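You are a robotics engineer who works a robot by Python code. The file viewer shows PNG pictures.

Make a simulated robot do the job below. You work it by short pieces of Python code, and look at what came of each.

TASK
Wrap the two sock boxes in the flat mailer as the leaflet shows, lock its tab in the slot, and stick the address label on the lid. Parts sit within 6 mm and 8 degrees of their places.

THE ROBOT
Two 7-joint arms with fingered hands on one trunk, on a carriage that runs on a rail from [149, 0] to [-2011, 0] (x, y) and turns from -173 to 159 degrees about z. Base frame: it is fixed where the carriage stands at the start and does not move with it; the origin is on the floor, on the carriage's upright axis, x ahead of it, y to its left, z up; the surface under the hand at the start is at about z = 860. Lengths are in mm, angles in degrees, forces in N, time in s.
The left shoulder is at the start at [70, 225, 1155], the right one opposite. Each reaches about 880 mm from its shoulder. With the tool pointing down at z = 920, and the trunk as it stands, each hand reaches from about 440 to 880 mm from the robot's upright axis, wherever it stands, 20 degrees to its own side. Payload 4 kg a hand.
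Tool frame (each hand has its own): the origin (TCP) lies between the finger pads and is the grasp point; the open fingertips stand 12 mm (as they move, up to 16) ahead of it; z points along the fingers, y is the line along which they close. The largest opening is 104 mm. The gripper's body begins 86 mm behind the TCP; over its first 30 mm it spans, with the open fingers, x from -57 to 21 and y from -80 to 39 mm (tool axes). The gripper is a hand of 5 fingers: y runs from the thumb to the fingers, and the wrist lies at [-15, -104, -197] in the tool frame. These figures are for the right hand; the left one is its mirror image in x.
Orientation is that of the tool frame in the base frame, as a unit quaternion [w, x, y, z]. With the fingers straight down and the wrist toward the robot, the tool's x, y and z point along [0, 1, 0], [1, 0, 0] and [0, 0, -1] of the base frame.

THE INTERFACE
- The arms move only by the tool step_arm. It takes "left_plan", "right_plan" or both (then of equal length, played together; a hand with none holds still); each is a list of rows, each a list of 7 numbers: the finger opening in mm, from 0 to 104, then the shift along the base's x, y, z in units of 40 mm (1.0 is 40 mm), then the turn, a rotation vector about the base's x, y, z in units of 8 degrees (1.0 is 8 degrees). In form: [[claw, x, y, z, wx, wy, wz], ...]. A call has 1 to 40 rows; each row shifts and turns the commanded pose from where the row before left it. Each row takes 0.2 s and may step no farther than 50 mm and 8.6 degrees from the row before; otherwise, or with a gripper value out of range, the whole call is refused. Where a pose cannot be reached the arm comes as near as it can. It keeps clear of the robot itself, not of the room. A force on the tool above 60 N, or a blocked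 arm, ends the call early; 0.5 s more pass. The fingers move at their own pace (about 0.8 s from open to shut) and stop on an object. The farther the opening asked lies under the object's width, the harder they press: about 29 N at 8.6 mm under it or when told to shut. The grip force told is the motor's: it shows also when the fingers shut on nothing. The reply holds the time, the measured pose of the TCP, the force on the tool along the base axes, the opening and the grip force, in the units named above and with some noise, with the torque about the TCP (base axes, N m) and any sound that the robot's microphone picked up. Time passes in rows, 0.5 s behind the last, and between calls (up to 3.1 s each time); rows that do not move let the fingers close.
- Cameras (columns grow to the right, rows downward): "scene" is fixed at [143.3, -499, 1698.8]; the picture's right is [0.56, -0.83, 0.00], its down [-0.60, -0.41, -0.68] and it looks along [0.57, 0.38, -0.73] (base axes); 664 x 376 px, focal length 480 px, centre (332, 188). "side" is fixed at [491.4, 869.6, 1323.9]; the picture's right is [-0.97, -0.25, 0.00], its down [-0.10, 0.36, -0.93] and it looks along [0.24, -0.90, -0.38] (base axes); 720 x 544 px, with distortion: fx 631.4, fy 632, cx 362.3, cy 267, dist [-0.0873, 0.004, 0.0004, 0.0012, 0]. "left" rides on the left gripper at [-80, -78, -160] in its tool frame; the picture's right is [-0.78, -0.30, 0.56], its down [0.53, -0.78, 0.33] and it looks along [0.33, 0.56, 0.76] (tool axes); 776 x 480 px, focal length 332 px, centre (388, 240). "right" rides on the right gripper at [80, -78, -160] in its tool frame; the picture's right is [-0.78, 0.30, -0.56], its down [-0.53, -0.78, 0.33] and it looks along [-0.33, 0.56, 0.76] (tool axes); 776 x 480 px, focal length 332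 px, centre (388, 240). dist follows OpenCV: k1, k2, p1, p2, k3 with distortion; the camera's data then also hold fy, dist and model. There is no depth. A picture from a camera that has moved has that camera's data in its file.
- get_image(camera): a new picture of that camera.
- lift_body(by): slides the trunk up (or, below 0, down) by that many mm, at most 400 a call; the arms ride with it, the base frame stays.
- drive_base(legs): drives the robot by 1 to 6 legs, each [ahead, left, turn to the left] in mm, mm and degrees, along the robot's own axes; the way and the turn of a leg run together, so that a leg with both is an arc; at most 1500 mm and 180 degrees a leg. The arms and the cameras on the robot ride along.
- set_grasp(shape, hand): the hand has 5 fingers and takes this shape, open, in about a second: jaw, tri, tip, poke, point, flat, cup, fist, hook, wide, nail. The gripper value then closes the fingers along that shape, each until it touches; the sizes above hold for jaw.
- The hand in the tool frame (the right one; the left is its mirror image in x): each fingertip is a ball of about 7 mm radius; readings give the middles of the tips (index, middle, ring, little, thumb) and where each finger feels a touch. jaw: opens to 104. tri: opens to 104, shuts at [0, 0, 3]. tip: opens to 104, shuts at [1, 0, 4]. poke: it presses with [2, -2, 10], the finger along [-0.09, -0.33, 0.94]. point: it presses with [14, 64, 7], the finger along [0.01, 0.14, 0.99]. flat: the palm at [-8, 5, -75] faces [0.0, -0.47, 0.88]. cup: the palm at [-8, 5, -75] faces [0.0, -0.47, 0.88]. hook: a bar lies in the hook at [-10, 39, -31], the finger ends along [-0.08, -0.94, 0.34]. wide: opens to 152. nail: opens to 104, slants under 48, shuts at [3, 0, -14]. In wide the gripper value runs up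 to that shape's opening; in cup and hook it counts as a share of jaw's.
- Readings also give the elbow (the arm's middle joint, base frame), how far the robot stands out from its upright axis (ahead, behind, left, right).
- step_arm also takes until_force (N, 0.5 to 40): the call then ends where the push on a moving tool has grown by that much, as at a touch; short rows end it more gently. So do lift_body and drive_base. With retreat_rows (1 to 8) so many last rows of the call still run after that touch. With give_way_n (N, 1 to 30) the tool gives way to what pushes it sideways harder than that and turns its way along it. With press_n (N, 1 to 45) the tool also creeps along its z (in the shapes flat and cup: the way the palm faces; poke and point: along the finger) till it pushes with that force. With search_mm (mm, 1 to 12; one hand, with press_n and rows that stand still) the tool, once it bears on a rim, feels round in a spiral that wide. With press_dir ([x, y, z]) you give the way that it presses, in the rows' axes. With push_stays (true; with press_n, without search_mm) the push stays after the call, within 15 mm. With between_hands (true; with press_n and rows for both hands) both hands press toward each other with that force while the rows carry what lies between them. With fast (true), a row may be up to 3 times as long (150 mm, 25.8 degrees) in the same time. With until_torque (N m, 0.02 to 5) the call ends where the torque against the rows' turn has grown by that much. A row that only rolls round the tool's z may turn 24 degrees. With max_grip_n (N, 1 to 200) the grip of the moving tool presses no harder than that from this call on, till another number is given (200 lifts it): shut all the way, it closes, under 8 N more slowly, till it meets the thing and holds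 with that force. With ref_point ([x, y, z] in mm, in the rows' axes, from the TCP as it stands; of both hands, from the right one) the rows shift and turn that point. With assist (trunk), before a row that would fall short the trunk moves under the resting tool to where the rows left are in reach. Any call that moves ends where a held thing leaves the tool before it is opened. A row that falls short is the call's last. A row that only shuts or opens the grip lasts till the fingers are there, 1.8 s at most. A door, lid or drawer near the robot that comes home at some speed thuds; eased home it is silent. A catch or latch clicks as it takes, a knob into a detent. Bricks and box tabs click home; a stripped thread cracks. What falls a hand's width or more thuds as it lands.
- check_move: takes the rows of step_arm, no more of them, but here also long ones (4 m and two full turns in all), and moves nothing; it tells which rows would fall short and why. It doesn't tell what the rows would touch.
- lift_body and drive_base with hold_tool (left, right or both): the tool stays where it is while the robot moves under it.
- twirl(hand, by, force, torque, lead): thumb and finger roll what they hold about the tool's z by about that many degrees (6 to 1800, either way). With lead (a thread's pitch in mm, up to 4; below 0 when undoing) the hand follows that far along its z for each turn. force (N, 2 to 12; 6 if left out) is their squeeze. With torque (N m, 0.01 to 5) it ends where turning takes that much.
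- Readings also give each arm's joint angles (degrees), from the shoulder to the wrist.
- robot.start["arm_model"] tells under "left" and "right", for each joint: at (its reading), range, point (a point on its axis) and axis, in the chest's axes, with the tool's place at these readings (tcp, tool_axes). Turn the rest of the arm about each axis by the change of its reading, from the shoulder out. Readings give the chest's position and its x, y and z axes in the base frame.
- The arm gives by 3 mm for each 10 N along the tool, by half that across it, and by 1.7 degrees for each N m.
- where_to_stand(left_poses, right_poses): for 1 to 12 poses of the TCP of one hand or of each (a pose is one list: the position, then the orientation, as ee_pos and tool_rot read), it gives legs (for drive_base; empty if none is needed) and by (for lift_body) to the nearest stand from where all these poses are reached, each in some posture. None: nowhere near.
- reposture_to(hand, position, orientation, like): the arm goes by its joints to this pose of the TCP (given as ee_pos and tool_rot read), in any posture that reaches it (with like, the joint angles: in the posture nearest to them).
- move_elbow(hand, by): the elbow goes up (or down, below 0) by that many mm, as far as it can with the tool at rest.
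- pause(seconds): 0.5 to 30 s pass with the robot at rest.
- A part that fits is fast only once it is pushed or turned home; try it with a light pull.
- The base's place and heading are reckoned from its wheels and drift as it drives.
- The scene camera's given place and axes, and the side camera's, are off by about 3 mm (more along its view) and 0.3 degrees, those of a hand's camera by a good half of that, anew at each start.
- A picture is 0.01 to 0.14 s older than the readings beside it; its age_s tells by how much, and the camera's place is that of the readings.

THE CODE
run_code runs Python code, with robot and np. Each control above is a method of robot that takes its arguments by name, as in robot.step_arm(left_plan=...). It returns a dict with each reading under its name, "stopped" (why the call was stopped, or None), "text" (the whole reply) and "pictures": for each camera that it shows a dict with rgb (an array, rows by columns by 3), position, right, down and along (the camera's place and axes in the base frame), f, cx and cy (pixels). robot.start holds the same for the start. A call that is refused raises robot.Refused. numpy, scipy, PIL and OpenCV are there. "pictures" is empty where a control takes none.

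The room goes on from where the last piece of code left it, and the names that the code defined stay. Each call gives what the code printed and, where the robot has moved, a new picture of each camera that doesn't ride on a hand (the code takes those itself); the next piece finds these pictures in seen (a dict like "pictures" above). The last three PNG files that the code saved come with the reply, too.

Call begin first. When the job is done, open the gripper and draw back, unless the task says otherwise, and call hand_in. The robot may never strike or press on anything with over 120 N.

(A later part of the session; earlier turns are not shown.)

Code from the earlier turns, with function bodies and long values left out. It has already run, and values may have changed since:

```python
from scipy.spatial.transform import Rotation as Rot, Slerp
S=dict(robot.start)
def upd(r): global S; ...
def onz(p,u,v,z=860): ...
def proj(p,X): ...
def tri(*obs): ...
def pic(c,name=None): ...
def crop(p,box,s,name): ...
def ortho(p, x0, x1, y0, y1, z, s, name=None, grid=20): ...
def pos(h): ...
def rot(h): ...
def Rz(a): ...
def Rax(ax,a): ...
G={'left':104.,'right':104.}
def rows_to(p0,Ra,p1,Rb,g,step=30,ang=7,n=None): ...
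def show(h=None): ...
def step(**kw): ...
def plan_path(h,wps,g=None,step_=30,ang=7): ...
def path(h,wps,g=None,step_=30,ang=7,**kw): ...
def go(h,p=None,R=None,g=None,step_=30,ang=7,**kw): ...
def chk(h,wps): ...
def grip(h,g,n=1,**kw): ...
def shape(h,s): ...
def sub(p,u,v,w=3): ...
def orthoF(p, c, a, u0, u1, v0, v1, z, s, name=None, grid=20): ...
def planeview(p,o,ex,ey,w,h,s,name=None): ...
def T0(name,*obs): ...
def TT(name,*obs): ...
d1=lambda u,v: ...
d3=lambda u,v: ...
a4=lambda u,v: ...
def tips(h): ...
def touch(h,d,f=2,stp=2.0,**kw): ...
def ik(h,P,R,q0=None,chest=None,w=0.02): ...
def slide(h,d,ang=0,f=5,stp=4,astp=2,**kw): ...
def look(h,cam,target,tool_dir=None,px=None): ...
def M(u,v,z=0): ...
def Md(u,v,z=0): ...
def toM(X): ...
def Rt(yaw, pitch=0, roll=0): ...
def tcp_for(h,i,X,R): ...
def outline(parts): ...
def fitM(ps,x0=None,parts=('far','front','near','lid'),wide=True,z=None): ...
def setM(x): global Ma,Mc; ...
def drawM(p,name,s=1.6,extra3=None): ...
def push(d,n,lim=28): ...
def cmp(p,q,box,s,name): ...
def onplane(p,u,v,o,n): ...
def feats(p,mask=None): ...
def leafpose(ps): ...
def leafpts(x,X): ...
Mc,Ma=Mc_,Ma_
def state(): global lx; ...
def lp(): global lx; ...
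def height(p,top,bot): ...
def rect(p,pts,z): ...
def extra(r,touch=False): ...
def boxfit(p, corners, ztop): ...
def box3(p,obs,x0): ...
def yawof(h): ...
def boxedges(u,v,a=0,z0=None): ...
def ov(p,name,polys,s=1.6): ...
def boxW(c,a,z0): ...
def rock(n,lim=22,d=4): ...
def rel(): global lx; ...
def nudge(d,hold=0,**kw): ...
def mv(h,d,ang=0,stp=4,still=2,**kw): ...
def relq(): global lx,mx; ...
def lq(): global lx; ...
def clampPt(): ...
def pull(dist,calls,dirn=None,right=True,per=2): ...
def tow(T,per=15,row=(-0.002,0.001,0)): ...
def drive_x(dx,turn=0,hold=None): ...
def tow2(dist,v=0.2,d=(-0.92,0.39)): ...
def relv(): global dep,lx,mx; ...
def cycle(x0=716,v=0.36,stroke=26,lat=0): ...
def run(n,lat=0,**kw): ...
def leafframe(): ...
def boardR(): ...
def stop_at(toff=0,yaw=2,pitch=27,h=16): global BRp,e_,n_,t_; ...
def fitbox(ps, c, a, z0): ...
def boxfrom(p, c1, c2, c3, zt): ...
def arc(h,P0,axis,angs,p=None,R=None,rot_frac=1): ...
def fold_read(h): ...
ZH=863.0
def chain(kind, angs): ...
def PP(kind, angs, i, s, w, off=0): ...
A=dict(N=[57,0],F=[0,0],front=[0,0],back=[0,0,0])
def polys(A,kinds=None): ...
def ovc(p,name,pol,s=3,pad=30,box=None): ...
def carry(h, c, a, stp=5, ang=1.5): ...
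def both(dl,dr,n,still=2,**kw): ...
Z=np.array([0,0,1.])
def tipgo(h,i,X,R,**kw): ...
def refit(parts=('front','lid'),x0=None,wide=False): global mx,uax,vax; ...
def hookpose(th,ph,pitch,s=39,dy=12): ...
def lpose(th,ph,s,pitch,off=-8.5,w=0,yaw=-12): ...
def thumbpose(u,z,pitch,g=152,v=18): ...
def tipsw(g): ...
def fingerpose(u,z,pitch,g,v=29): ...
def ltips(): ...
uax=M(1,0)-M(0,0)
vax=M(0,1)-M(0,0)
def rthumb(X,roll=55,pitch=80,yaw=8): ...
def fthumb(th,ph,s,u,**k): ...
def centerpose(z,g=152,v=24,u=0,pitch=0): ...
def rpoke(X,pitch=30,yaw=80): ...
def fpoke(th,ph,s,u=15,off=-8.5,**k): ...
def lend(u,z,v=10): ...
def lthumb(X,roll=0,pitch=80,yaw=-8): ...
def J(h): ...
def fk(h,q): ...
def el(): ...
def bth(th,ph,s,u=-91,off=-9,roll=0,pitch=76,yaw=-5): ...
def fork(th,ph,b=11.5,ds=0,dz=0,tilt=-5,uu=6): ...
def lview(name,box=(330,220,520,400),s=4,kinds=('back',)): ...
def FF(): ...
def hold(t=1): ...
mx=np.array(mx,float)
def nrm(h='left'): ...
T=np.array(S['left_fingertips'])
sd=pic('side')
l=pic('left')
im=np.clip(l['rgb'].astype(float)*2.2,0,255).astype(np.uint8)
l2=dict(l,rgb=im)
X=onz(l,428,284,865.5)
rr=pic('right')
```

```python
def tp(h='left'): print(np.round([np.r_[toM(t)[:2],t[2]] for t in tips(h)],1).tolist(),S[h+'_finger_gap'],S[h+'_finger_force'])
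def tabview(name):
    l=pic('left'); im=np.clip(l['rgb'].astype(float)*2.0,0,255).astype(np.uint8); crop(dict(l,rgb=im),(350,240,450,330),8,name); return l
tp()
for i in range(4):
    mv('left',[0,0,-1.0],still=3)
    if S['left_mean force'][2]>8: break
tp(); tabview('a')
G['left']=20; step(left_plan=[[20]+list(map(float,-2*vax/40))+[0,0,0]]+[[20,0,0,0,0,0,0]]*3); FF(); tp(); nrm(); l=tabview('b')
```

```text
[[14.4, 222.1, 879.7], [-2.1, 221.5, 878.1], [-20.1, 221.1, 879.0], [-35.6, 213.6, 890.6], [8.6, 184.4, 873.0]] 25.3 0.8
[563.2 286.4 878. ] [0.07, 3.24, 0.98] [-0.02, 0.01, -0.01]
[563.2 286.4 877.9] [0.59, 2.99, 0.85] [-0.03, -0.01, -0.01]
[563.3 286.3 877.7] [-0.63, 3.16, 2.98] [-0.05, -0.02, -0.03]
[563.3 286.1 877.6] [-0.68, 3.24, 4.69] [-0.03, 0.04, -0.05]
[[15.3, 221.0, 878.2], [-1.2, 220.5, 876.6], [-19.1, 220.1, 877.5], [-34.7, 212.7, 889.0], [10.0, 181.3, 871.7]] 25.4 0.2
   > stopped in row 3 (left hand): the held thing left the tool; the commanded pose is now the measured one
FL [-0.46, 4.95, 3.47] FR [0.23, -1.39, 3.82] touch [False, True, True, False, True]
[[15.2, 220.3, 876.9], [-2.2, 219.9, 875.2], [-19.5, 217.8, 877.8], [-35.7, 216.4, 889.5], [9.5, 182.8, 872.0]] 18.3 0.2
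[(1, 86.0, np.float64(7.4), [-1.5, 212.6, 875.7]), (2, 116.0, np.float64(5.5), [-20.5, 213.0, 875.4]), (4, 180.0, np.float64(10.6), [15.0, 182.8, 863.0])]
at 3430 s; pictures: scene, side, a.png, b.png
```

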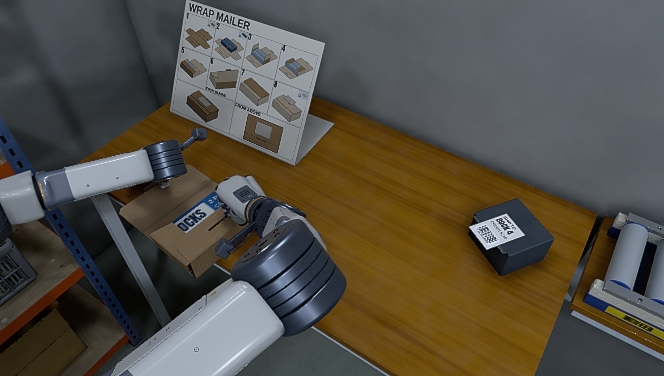

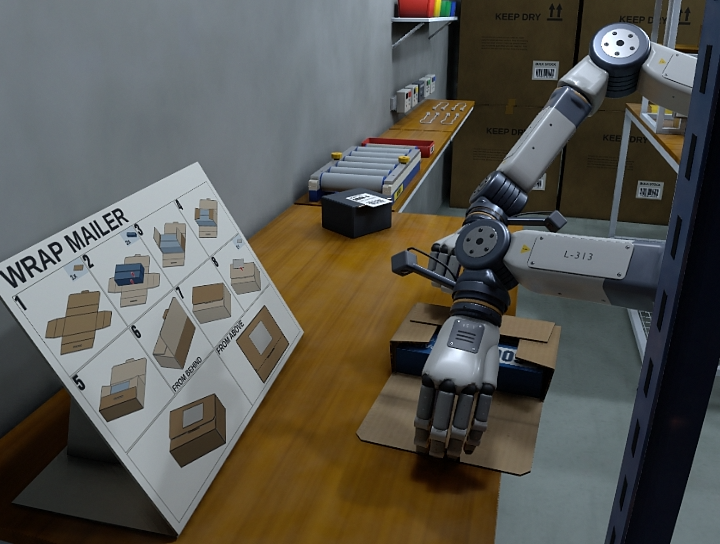

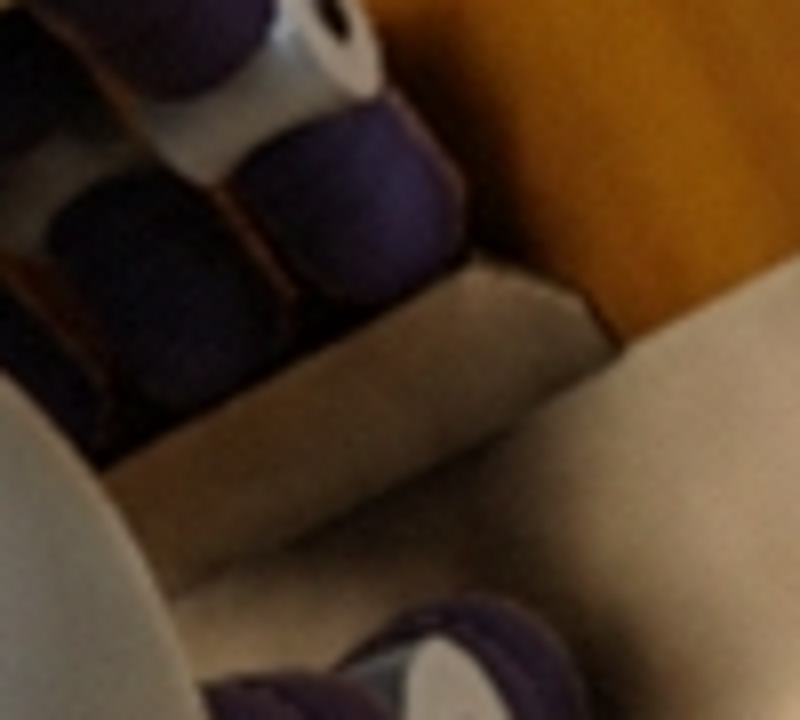

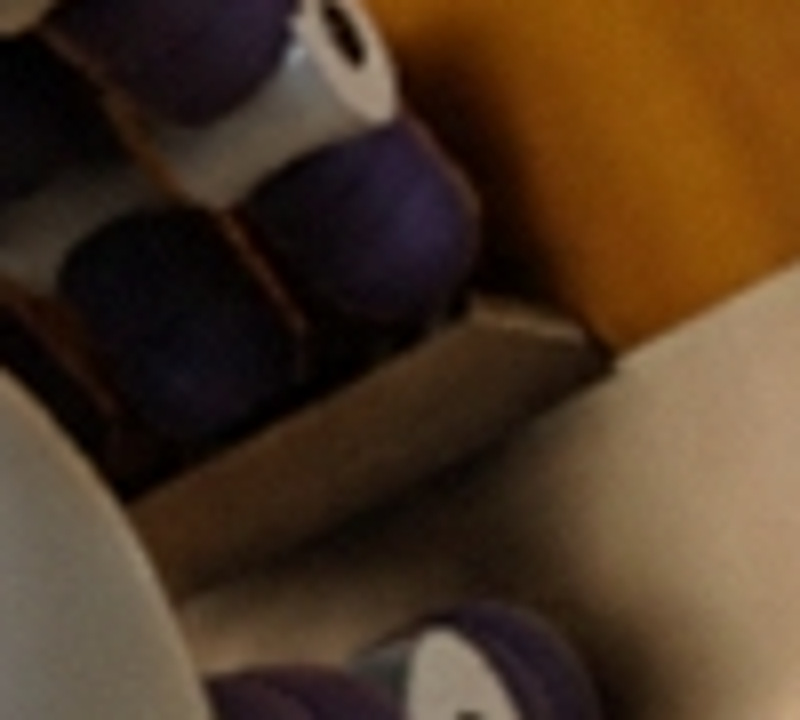

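```python
mv('left',[0,0,-2.0],stp=1,still=3); tp()
G['left']=14; step(left_plan=[[14]+list(map(float,-2*vax/40))+[0,0,0]]+[[14,0,0,0,0,0,0]]*3); FF(); tp(); nrm(); l=tabview('a')
mv('left',[0,0,-1.0],stp=1,still=3)
G['left']=9; step(left_plan=[[9]+list(map(float,-2*vax/40))+[0,0,0]]+[[9,0,0,0,0,0,0]]*3); FF(); tp(); nrm(); l=tabview('b')
rr=pic('right'); crop(rr,(250,100,370,200),7,'c')
```

```text
[563.9 285.4 879. ] [0.11, 1.28, 5.28] [-0.14, -0.01, 0.0]
[[16.4, 214.7, 878.1], [-2.0, 215.4, 877.3], [-18.0, 215.2, 879.5], [-34.5, 214.4, 890.4], [10.7, 180.6, 873.2]] 18.4 0.0
   > stopped in row 3 (left hand): the held thing left the tool; the commanded pose is now the measured one
FL [0.6, 3.22, 2.57] FR [-1.25, -0.66, 2.34] touch [True, True, True, False, True]
[[14.6, 214.0, 875.4], [-2.0, 215.0, 874.2], [-18.5, 215.3, 877.2], [-35.8, 212.4, 888.0], [8.9, 186.2, 871.6]] 12.6 0.1
[(0, 85.0, np.float64(5.2), [14.1, 208.9, 875.8]), (1, 100.0, np.float64(5.7), [-2.0, 209.3, 873.2]), (2, 96.0, np.float64(6.8), [-18.2, 208.5, 876.4]), (4, 172.0, np.float64(10.5), [13.9, 185.0, 862.4])]
[562.8 286.4 877.2] [-0.41, 3.42, 3.85] [-0.06, -0.02, -0.02]
FL [0.19, 3.09, 2.73] FR [0.04, -0.56, 2.0] touch [True, True, False, False, True]
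[[14.4, 207.4, 874.1], [-2.7, 211.6, 874.9], [-18.7, 210.4, 877.5], [-34.4, 205.6, 887.0], [9.7, 192.5, 875.1]] 10.0 6.2
[(0, 87.0, np.float64(3.8), [14.6, 203.6, 874.3]), (1, 109.0, np.float64(6.6), [-1.2, 205.5, 872.8]), (4, -91.0, np.float64(8.3), [9.4, 200.7, 875.0])]
at 3435 s; pictures: scene, side, a.png, b.png, c.png
```

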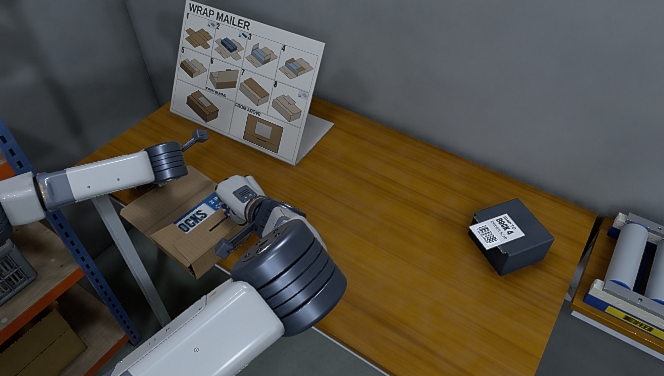

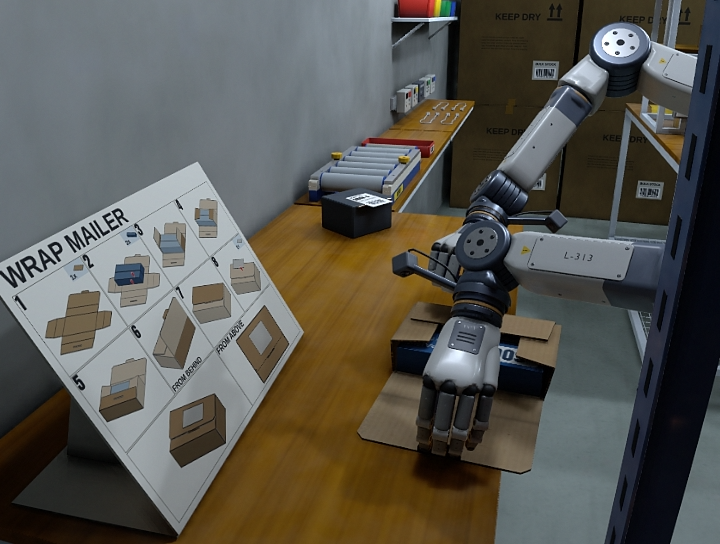

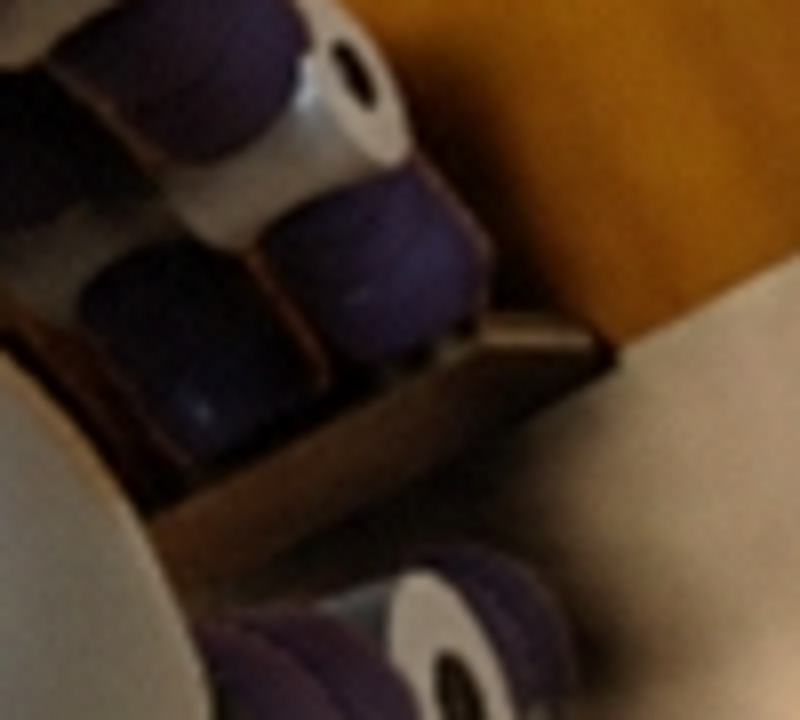

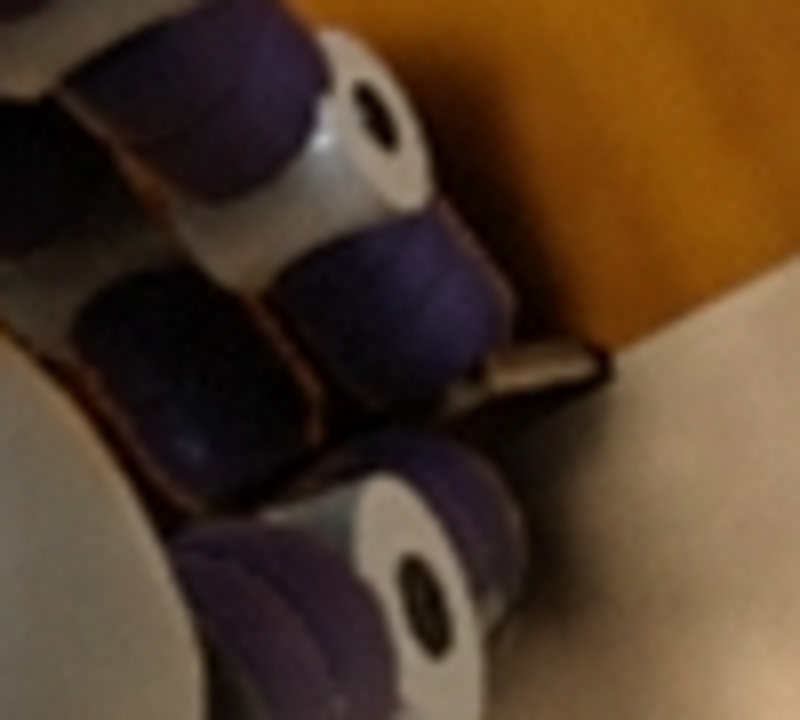

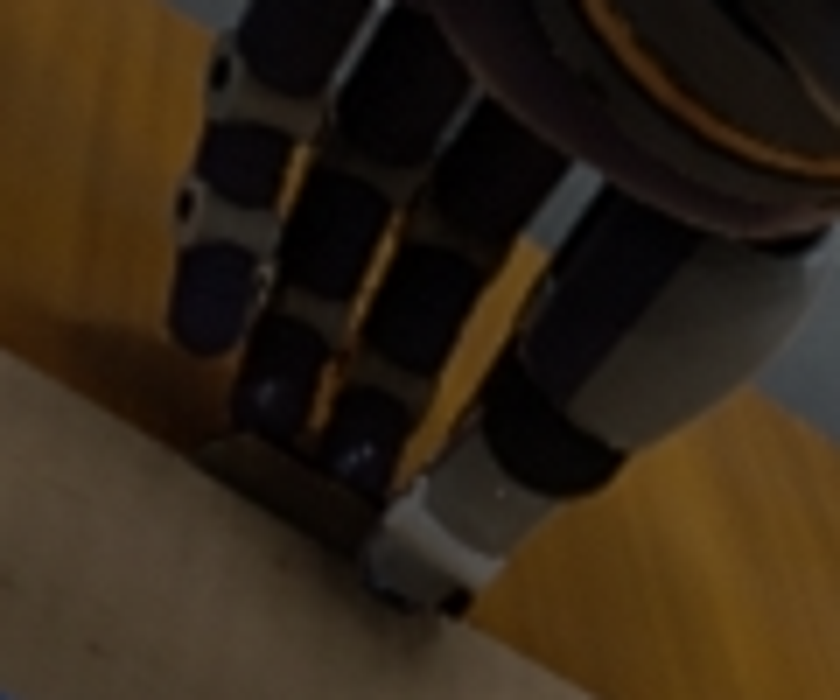

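```python
hold(30); hold(15); tp(); tp('right')
sd=pic('side'); rr=pic('right'); l=tabview('a'); ov(rr,'b',polys(A,['front']),s=1.5)
X=onz(l,350+612/8,240+372/8,864.3); print(toM(X))
for ph in (90,100,110,120,130):
    P=X-5*uax+15.5*(np.cos(np.radians(ph))*vax+np.sin(np.radians(ph))*Z); print(ph,(proj(l,[P])[0]-[350,240])*8)
```

```text
FL [0.25, 2.79, 4.86] FR [0.19, -0.09, 2.34] touch [True, True, False, False, True]
FL [0.08, 1.8, 4.81] FR [-0.07, -0.05, 2.37] touch [True, True, False, False, True]
[[15.6, 207.8, 876.2], [-0.9, 209.1, 875.7], [-17.3, 208.6, 877.8], [-33.4, 208.7, 888.4], [10.0, 184.8, 872.9]] 10.4 0.1
[[28.0, -34.6, 922.8], [36.8, -58.2, 965.2], [51.3, -67.6, 970.2], [63.0, -74.1, 974.3], [22.0, -50.8, 960.6]] 0.0 0.1
[ 27.5 204.2 864.3]
90 [455.4 313.3]
100 [465.6 344.3]
110 [479.  377.6]
120 [495.  412.2]
130 [513.2 446.6]
at 3480 s; pictures: scene, side, a.png, b.png
```

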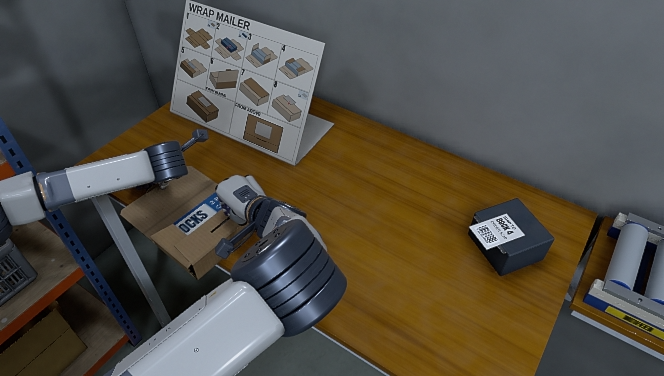

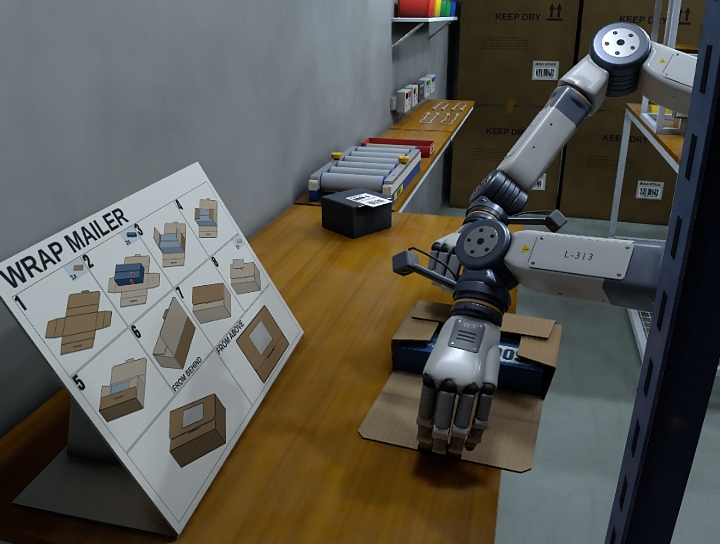

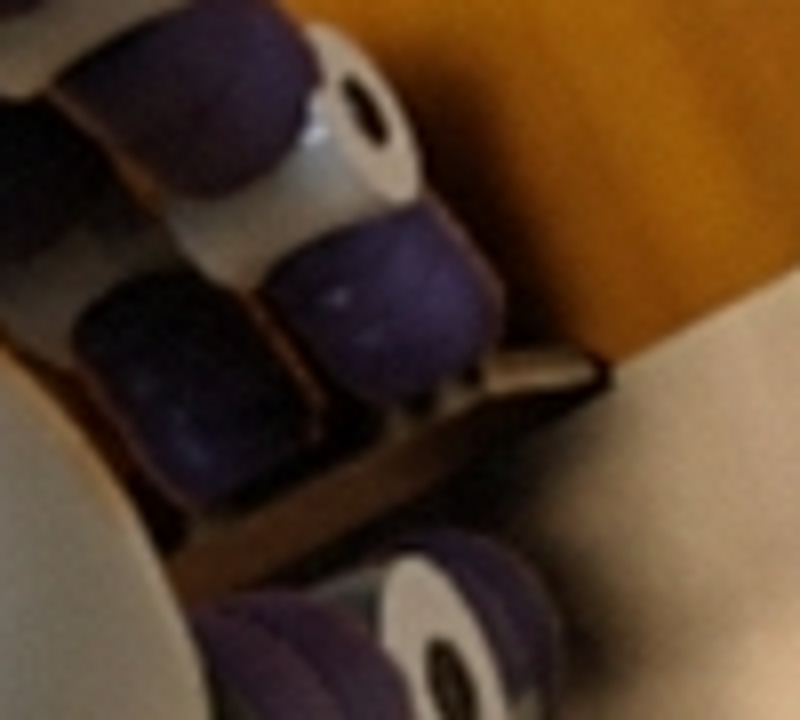

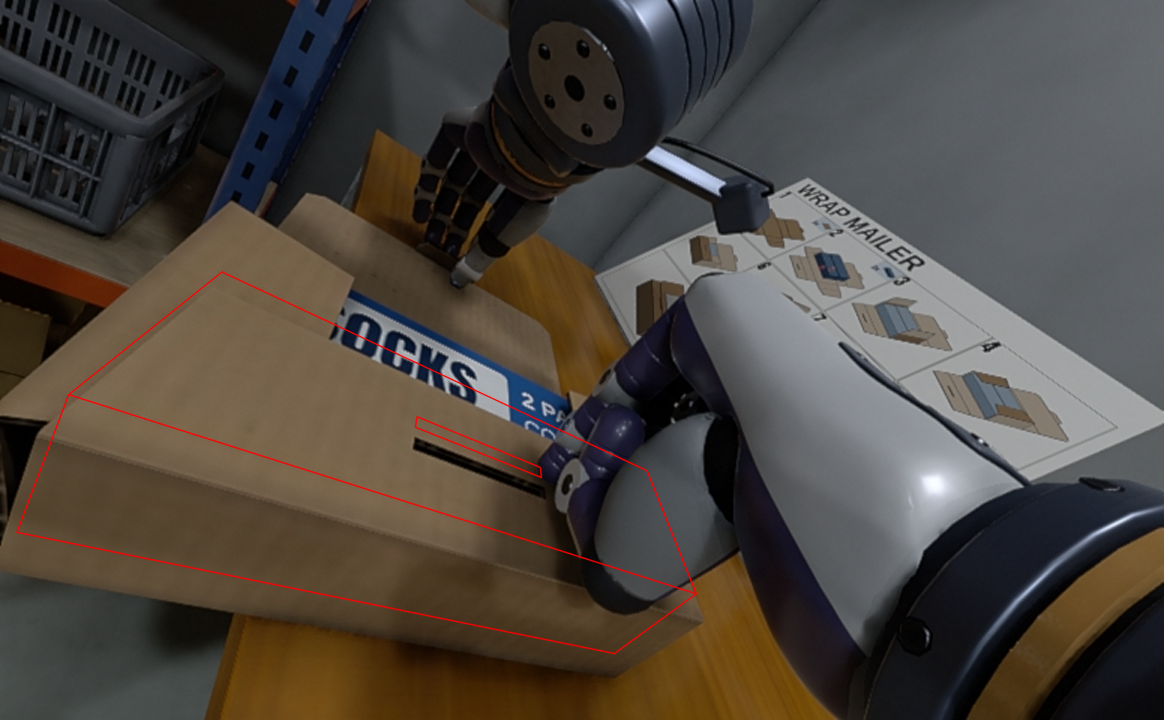

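```python
step(left_plan=[[20]+list(map(float,2*vax/40))+[0,0,0]]+[[26]+list(map(float,(2*vax+2*Z)/40))+[0,0,0]]); G['left']=26
go('left',pos('left')+[0,0,45],step_=8); hold(1)
sd=pic('side'); l=pic('left'); A['back']=[5,0,85]
mx[:2]+=-9*vax[:2]; setM(mx)
ovc(sd,'a',polys(A),s=4,box=(340,290,580,490)); ovc(l,'b',polys(A,['back']),s=4,box=(330,220,620,420))
```

```text
pos err [-0.1  0.1 -4.1]
FL [0.25, -0.02, -0.08] FR [-0.72, -0.08, 1.89] touch [False, False, False, False, True]
at 3484 s; pictures: scene, side, a.png, b.png
```

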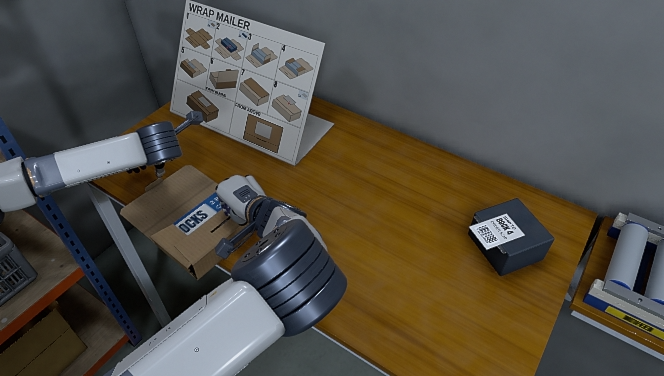

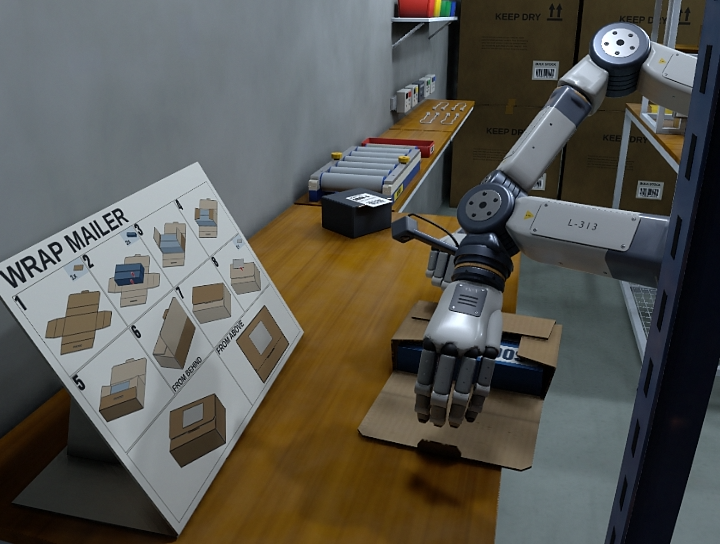

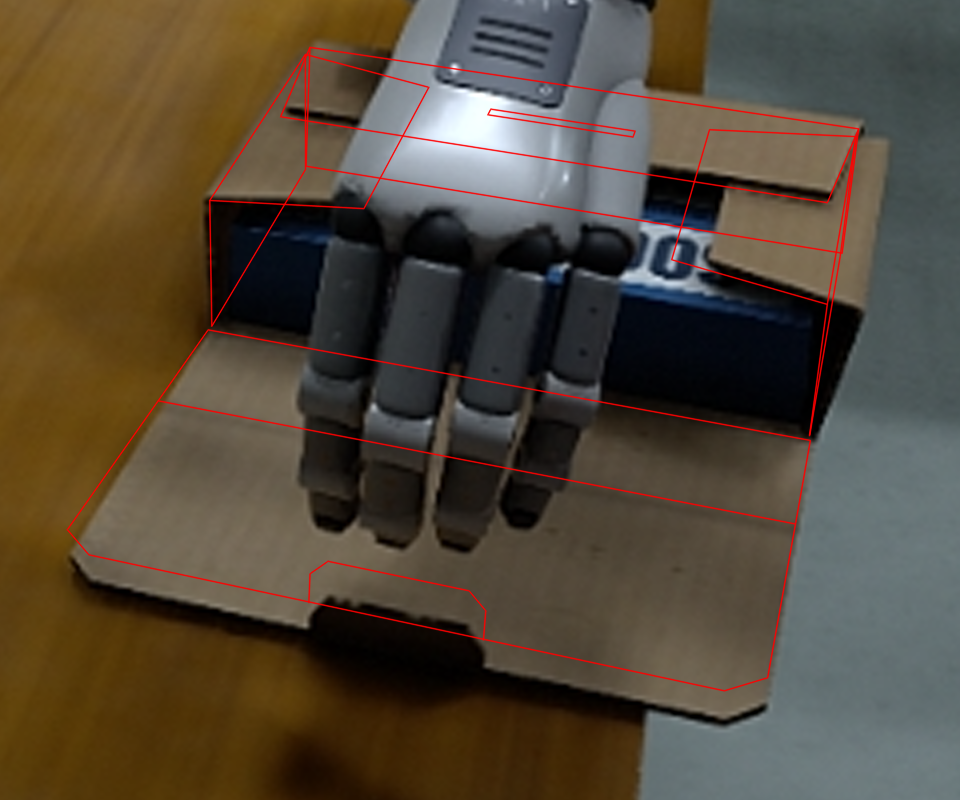

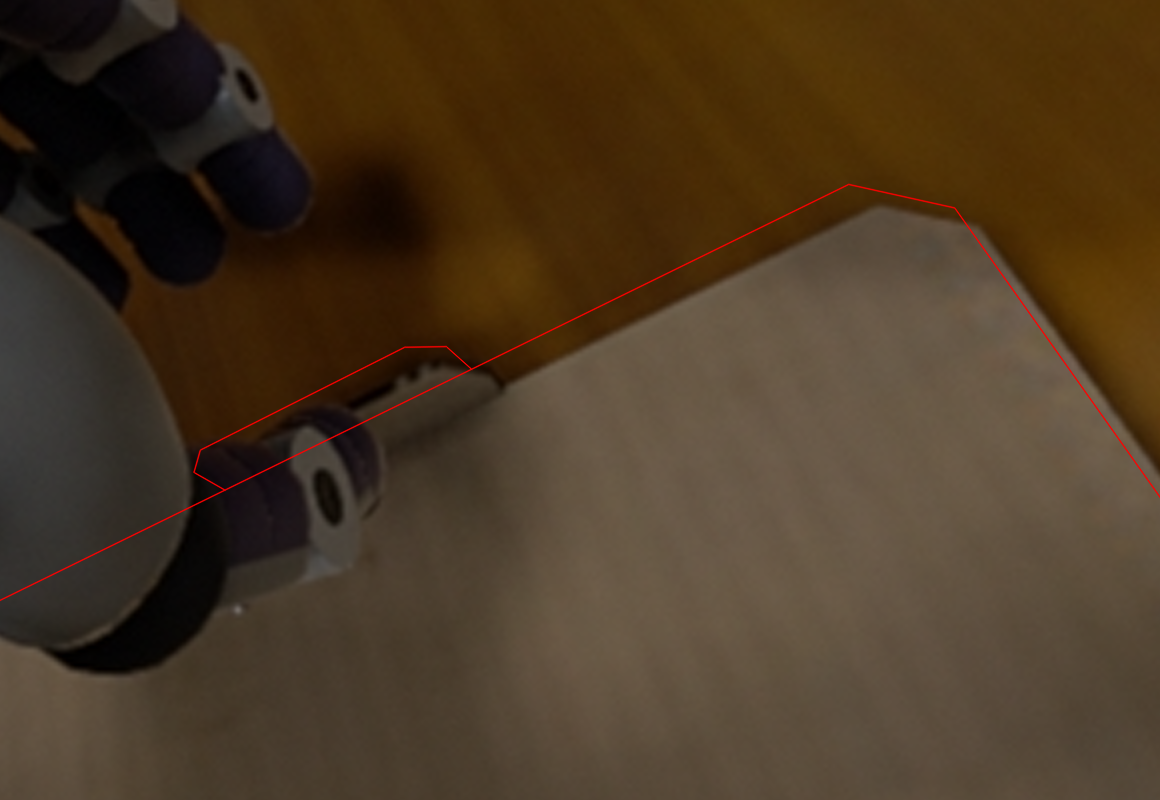

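```python
path('left',[(M(-30,200,975),None),(M(-130,170,985),Rax(vax,-40)@Rt(Ma+45,10)),(M(-190,90,960),Rt(Ma-5,35))],step_=25,ang=7); el()
sd=refit(parts=('lid',))
p0=pos('right'); R0r=rot('right')
path('right',[(p0+[0,0,12]-4*vax,None),(p0+[0,0,30]-15*vax,None),(p0+[0,0,55]-30*vax,None),(p0+[0,0,85]-45*vax,None)],step_=6); hold(2)
A.update(N=[70,90],F=[70,85],front=[72,72],back=[1.5,0,80])
sd=pic('side'); l=pic('left'); ovc(sd,'a',polys(A),s=4,box=(340,260,590,490)); ov(l,'b',polys(A),s=1.5)
```

```text
elbows [85.2, 513.4, 1203.7] [356.9, -299.5, 1252.4] JL [101.5, 38.3, -124.3, 136.6, -5.4, -63.3, 109.5] JR [-65.5, 140.0, 28.0, 89.5, 60.5, 29.1, 41.4]
mailer [533.1  79.2  -6.3]
FL [-0.17, 0.0, -0.03] FR [-0.06, -0.03, -0.04] touch [False, False, False, False, True]
at 3495 s; pictures: scene, side, a.png, b.png
```

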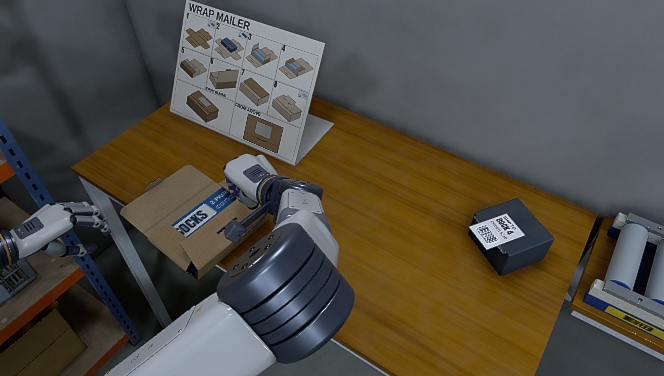

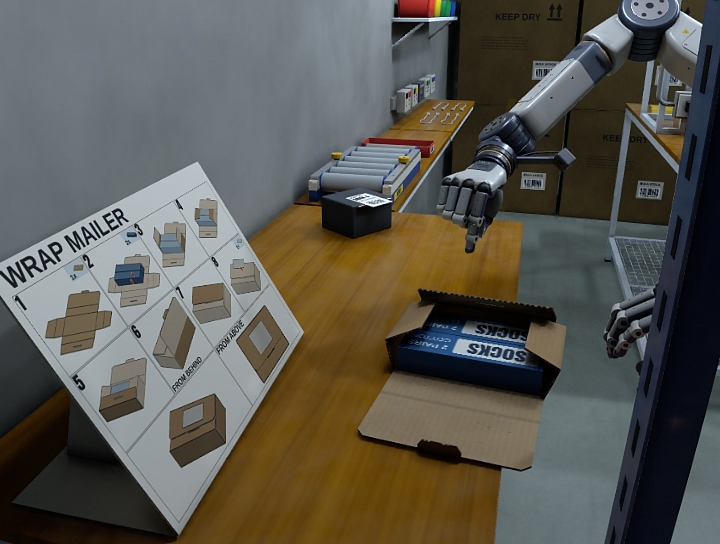

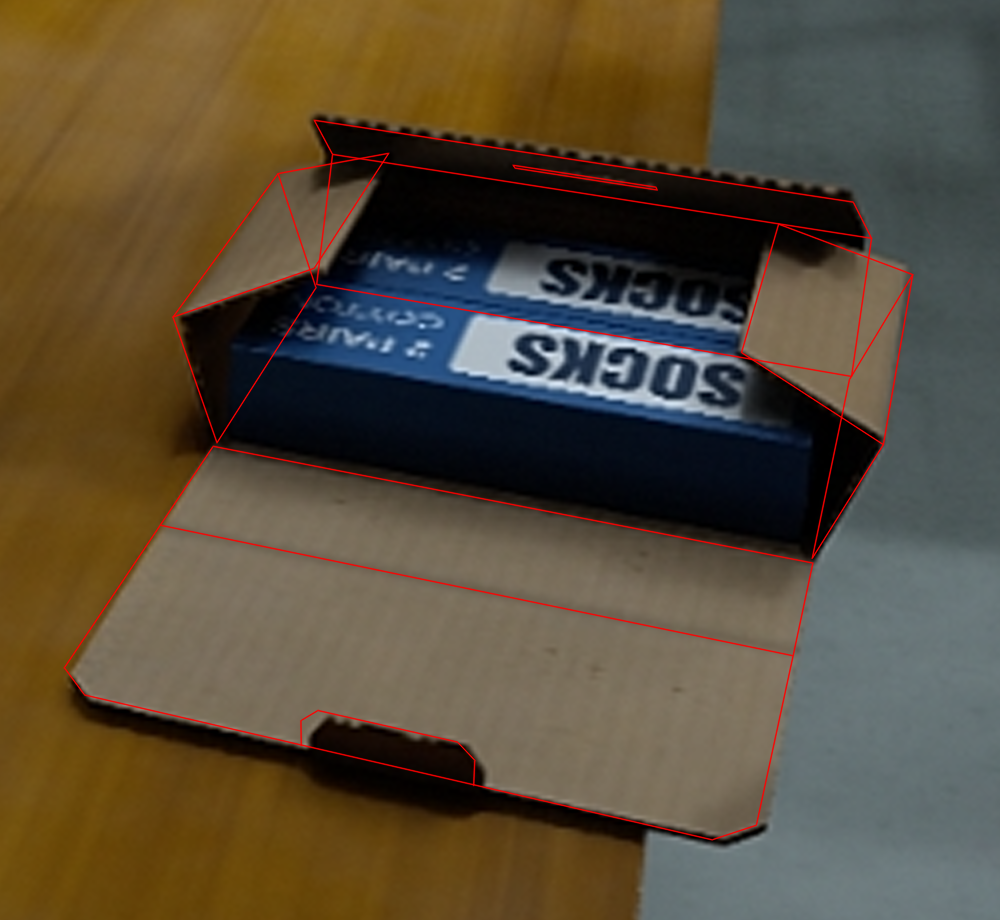

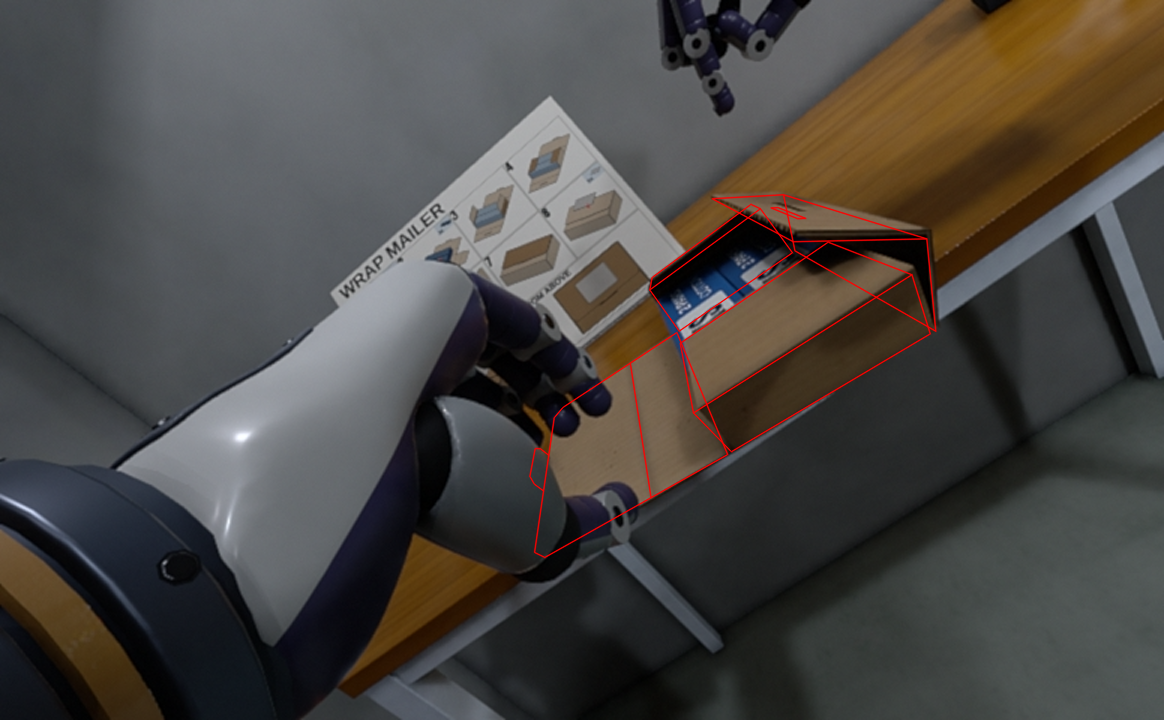

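```python
r=upd(robot.move_elbow(hand='left',by=-220)); extra(r); el()
go('left',M(-110,170,1010),Rax(vax,-35)@Rt(Ma+45,5),step_=25); el()
def Rb(pitch=-38,tilt=0,yaw=90): return Rax(vax,tilt)@Rt(Ma+yaw,pitch)
for b in (0,): pass
def poseq(p,R): q=Rot.from_matrix(R).as_quat(); return [float(x) for x in p]+[float(q[3]),float(q[0]),float(q[1]),float(q[2])]
r=robot.where_to_stand(left_poses=[poseq(M(84,25,ZH+66),Rb()),poseq(M(-62,25,ZH+66),Rb())],right_poses=[poseq(*rpoke(M(0,20,ZH+44),pitch=22,yaw=70))]); print(r['text'])
for p,y in [(30,80),(20,70),(20,55),(10,55)]:
    print(p,y); chk('right',[rpoke(M(0,25,ZH+110),pitch=p,yaw=y),rpoke(M(0,25,ZH+44),pitch=p,yaw=y)])
```

```text
elbows [7.6, 510.9, 989.2] [310.9, -335.1, 1311.4] JL [49.5, 43.1, -68.3, 136.8, 4.0, -62.9, 62.0] JR [-47.1, 136.9, 17.6, 95.1, 50.0, 32.4, 56.6]
elbows [84.4, 435.6, 956.1] [310.9, -335.1, 1311.4] JL [49.2, 23.7, -54.5, 121.4, -6.4, -93.5, 84.4] JR [-47.1, 136.9, 17.6, 95.1, 50.0, 32.4, 56.6]
legs: [[185.6, -68.3, 0.0]]
by: 0.0
30 80
every row is in reach
right fingertips at the last pose, as now bent (base frame): [[534.0, 100.0, 904.0], [537.0, 70.0, 946.0], [550.0, 59.0, 951.0], [561.0, 51.0, 955.0], [523.0, 78.0, 941.0]]
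20 70
every row is in reach
right fingertips at the last pose, as now bent (base frame): [[533.0, 101.0, 905.0], [534.0, 77.0, 951.0], [546.0, 65.0, 957.0], [556.0, 56.0, 962.0], [522.0, 86.0, 945.0]]
20 55
every row is in reach
right fingertips at the last pose, as now bent (base frame): [[532.0, 101.0, 905.0], [527.0, 78.0, 951.0], [535.0, 64.0, 957.0], [543.0, 52.0, 962.0], [518.0, 90.0, 945.0]]
10 55
every row is in reach
right fingertips at the last pose, as now bent (base frame): [[532.0, 101.0, 906.0], [533.0, 84.0, 954.0], [542.0, 70.0, 961.0], [550.0, 60.0, 967.0], [523.0, 96.0, 949.0]]
at 3499 s; pictures: scene, side
```

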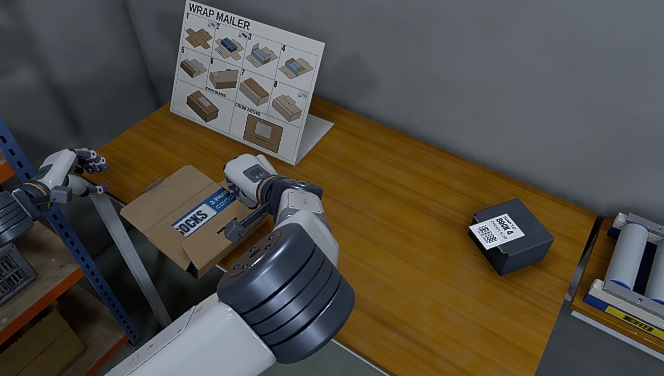

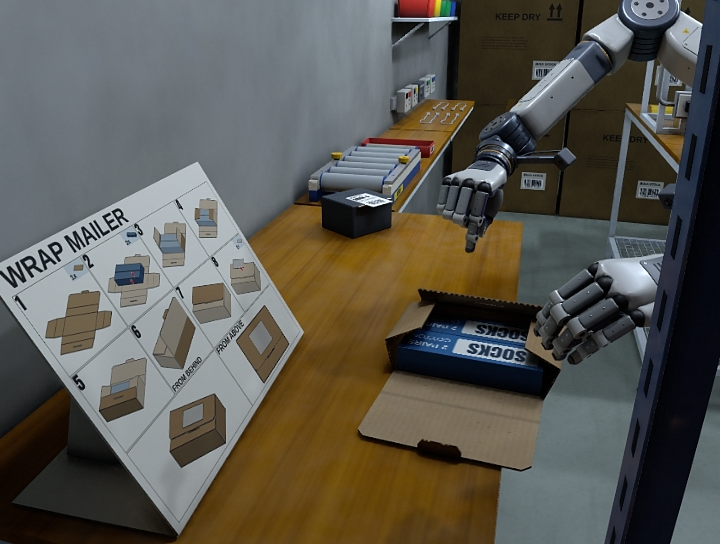

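```python
go('right',*rpoke(M(18,32,ZH+120),pitch=20,yaw=70),step_=20); el()
go('right',*rpoke(M(18,32,ZH+56),pitch=20,yaw=70),step_=10); hold(.5)
l=pic('left','a')
touch('right',[0,0,-22],f=3,stp=1.5); tp('right')
mv('right',[0,0,-3],stp=1,still=3); tp('right')
grip('left',62,2); print(S['left_fingertips'])
sd=pic('side'); ovc(sd,'b',polys(A),s=4,box=(340,230,620,490))
```

```text
elbows [84.4, 435.6, 956.1] [339.0, -268.1, 1310.9] JL [49.2, 23.5, -54.6, 121.4, -6.5, -93.5, 84.3] JR [-54.0, 146.7, 31.4, 97.5, 59.1, 5.6, 58.9]
FL [0.06, 0.32, 0.2] FR [0.69, 0.2, 0.94] touch [False, False, False, False, True]
   > stopped in row 10 (right hand): the force on the tool changed by as much as was asked; the commanded pose now lies on the row's line, as far along as the tool got
touch: stopped in row 10 (right hand): the force on the tool changed by as much as was asked; the commanded pose now lies on the row's line, as far along as the tool got [551.9 105.1 911.4] F [0.1, -0.3, 2.3]
[[14.9, 30.0, 909.1], [17.3, 6.1, 954.8], [30.4, -4.6, 961.2], [41.1, -12.2, 966.2], [3.8, 15.1, 949.4]] 0.0 0.2
[553.2 106.3 909.4] [0.41, 0.78, 4.69] [-0.25, 0.12, -0.03]
[[14.9, 30.4, 906.6], [18.2, 7.3, 952.8], [31.2, -3.5, 959.1], [41.8, -11.1, 964.2], [4.7, 16.3, 947.3]] 0.0 0.0
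[[-6.4, 37.5, 4.0], [10.6, 37.8, 3.8], [28.0, 37.7, 0.2], [43.7, 41.1, -13.0], [-0.4, -39.2, 3.6]]
at 3509 s; pictures: scene, side, a.png, b.png
```

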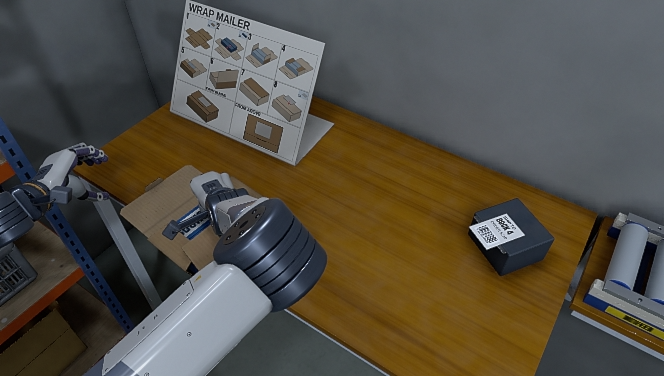

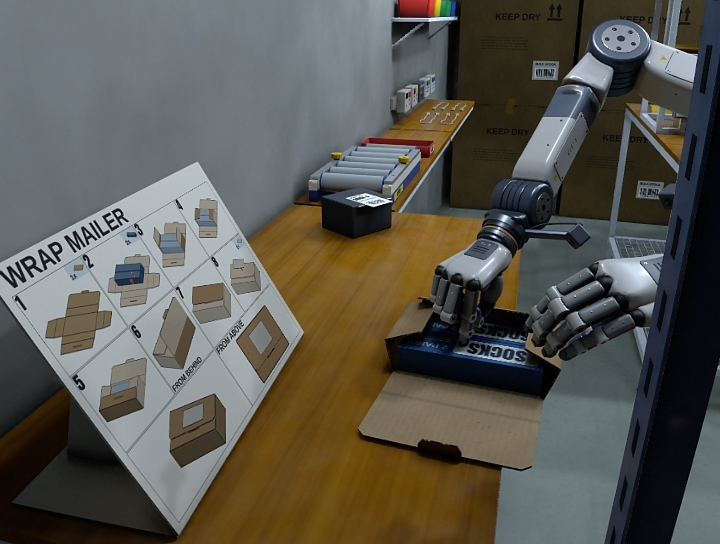

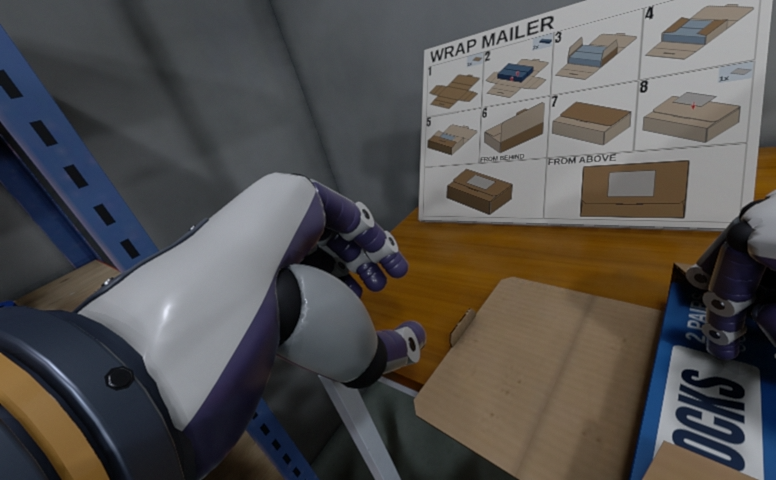

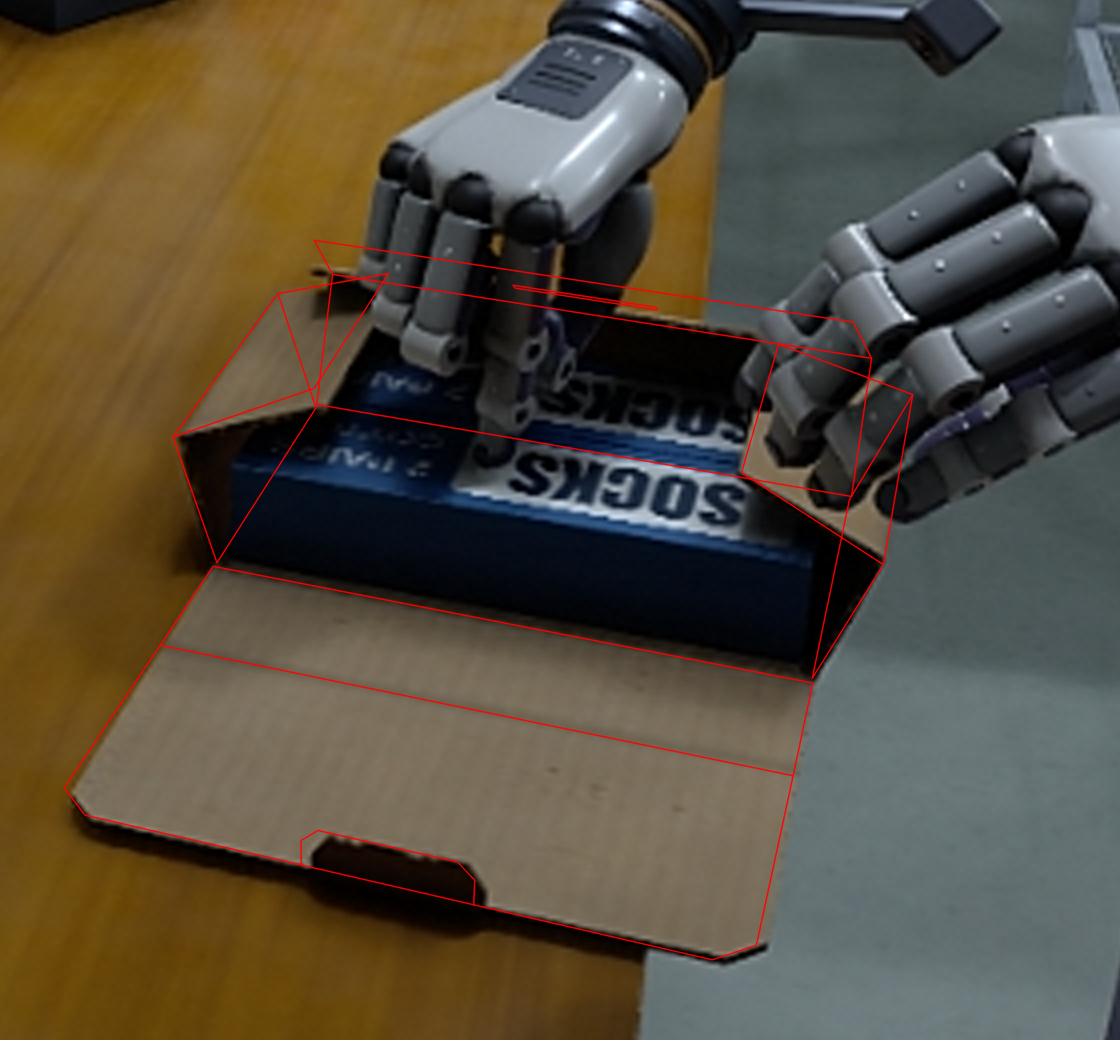

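```python
print(S['right_touch'])
W=[rpoke(M(18,32,ZH+75),pitch=20,yaw=70),rpoke(M(20,48,ZH+75),pitch=16,yaw=52),rpoke(M(20,48,ZH+50),pitch=16,yaw=52)]
chk('right',W); path('right',W,step_=10); el(); hold(.5)
touch('right',[0,0,-18],f=5,stp=1.0); tp('right')
mv('right',[0,0,-3],stp=1,still=3); tp('right'); print(S['right_touch'])
sd=pic('side'); ovc(sd,'b',polys(A),s=4,box=(340,230,620,490))
```

```text
[[3.1, -2.9, 7.9], None, None, None, [-1.2, -51.3, -44.3]]
right hand would fall short: row 3 (row 3: joint 1, 2 at its end (1 is at the shoulder); short by 9.0 mm and 0.0 degrees; another posture of the arm reaches the last pose; with assist the robot looks for a place from which the rows are in reach)
right fingertips at the last pose, as now bent (base frame): [[553.0, 120.0, 912.0], [550.0, 99.0, 958.0], [558.0, 84.0, 965.0], [565.0, 73.0, 970.0], [541.0, 112.0, 952.0]]
   > right hand out of reach, approached as far as the arm can: row 10 (row 10: joint 1, 2 at its end (1 is at the shoulder); short by 4.0 mm and 0.0 degrees)
elbows [82.8, 434.5, 956.7] [367.3, -257.1, 1260.4] JL [48.8, 23.7, -54.8, 121.3, -6.9, -93.2, 84.6] JR [-67.2, 146.3, 42.9, 100.0, 26.9, -20.6, 94.5]
FL [0.32, 0.21, -0.31] FR [0.01, 0.15, 0.08] touch [False, False, False, False, True]
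touch: None [551.4 108.5 910.4] F [0.2, 1.5, 3.0]
[[16.0, 34.2, 908.9], [12.3, 10.9, 954.5], [22.2, -2.8, 960.7], [30.6, -12.9, 965.6], [1.4, 23.0, 949.1]] 0.0 0.0
[551.6 108.  909.3] [-0.27, 0.87, 5.31] [0.01, -0.01, -0.02]
[[13.8, 32.3, 905.9], [12.5, 10.3, 953.3], [22.4, -3.4, 959.5], [30.8, -13.5, 964.4], [0.9, 21.1, 947.6]] 0.0 0.2
[[5.3, 2.9, 11.1], None, None, None, None]
at 3518 s; pictures: scene, side, b.png
```

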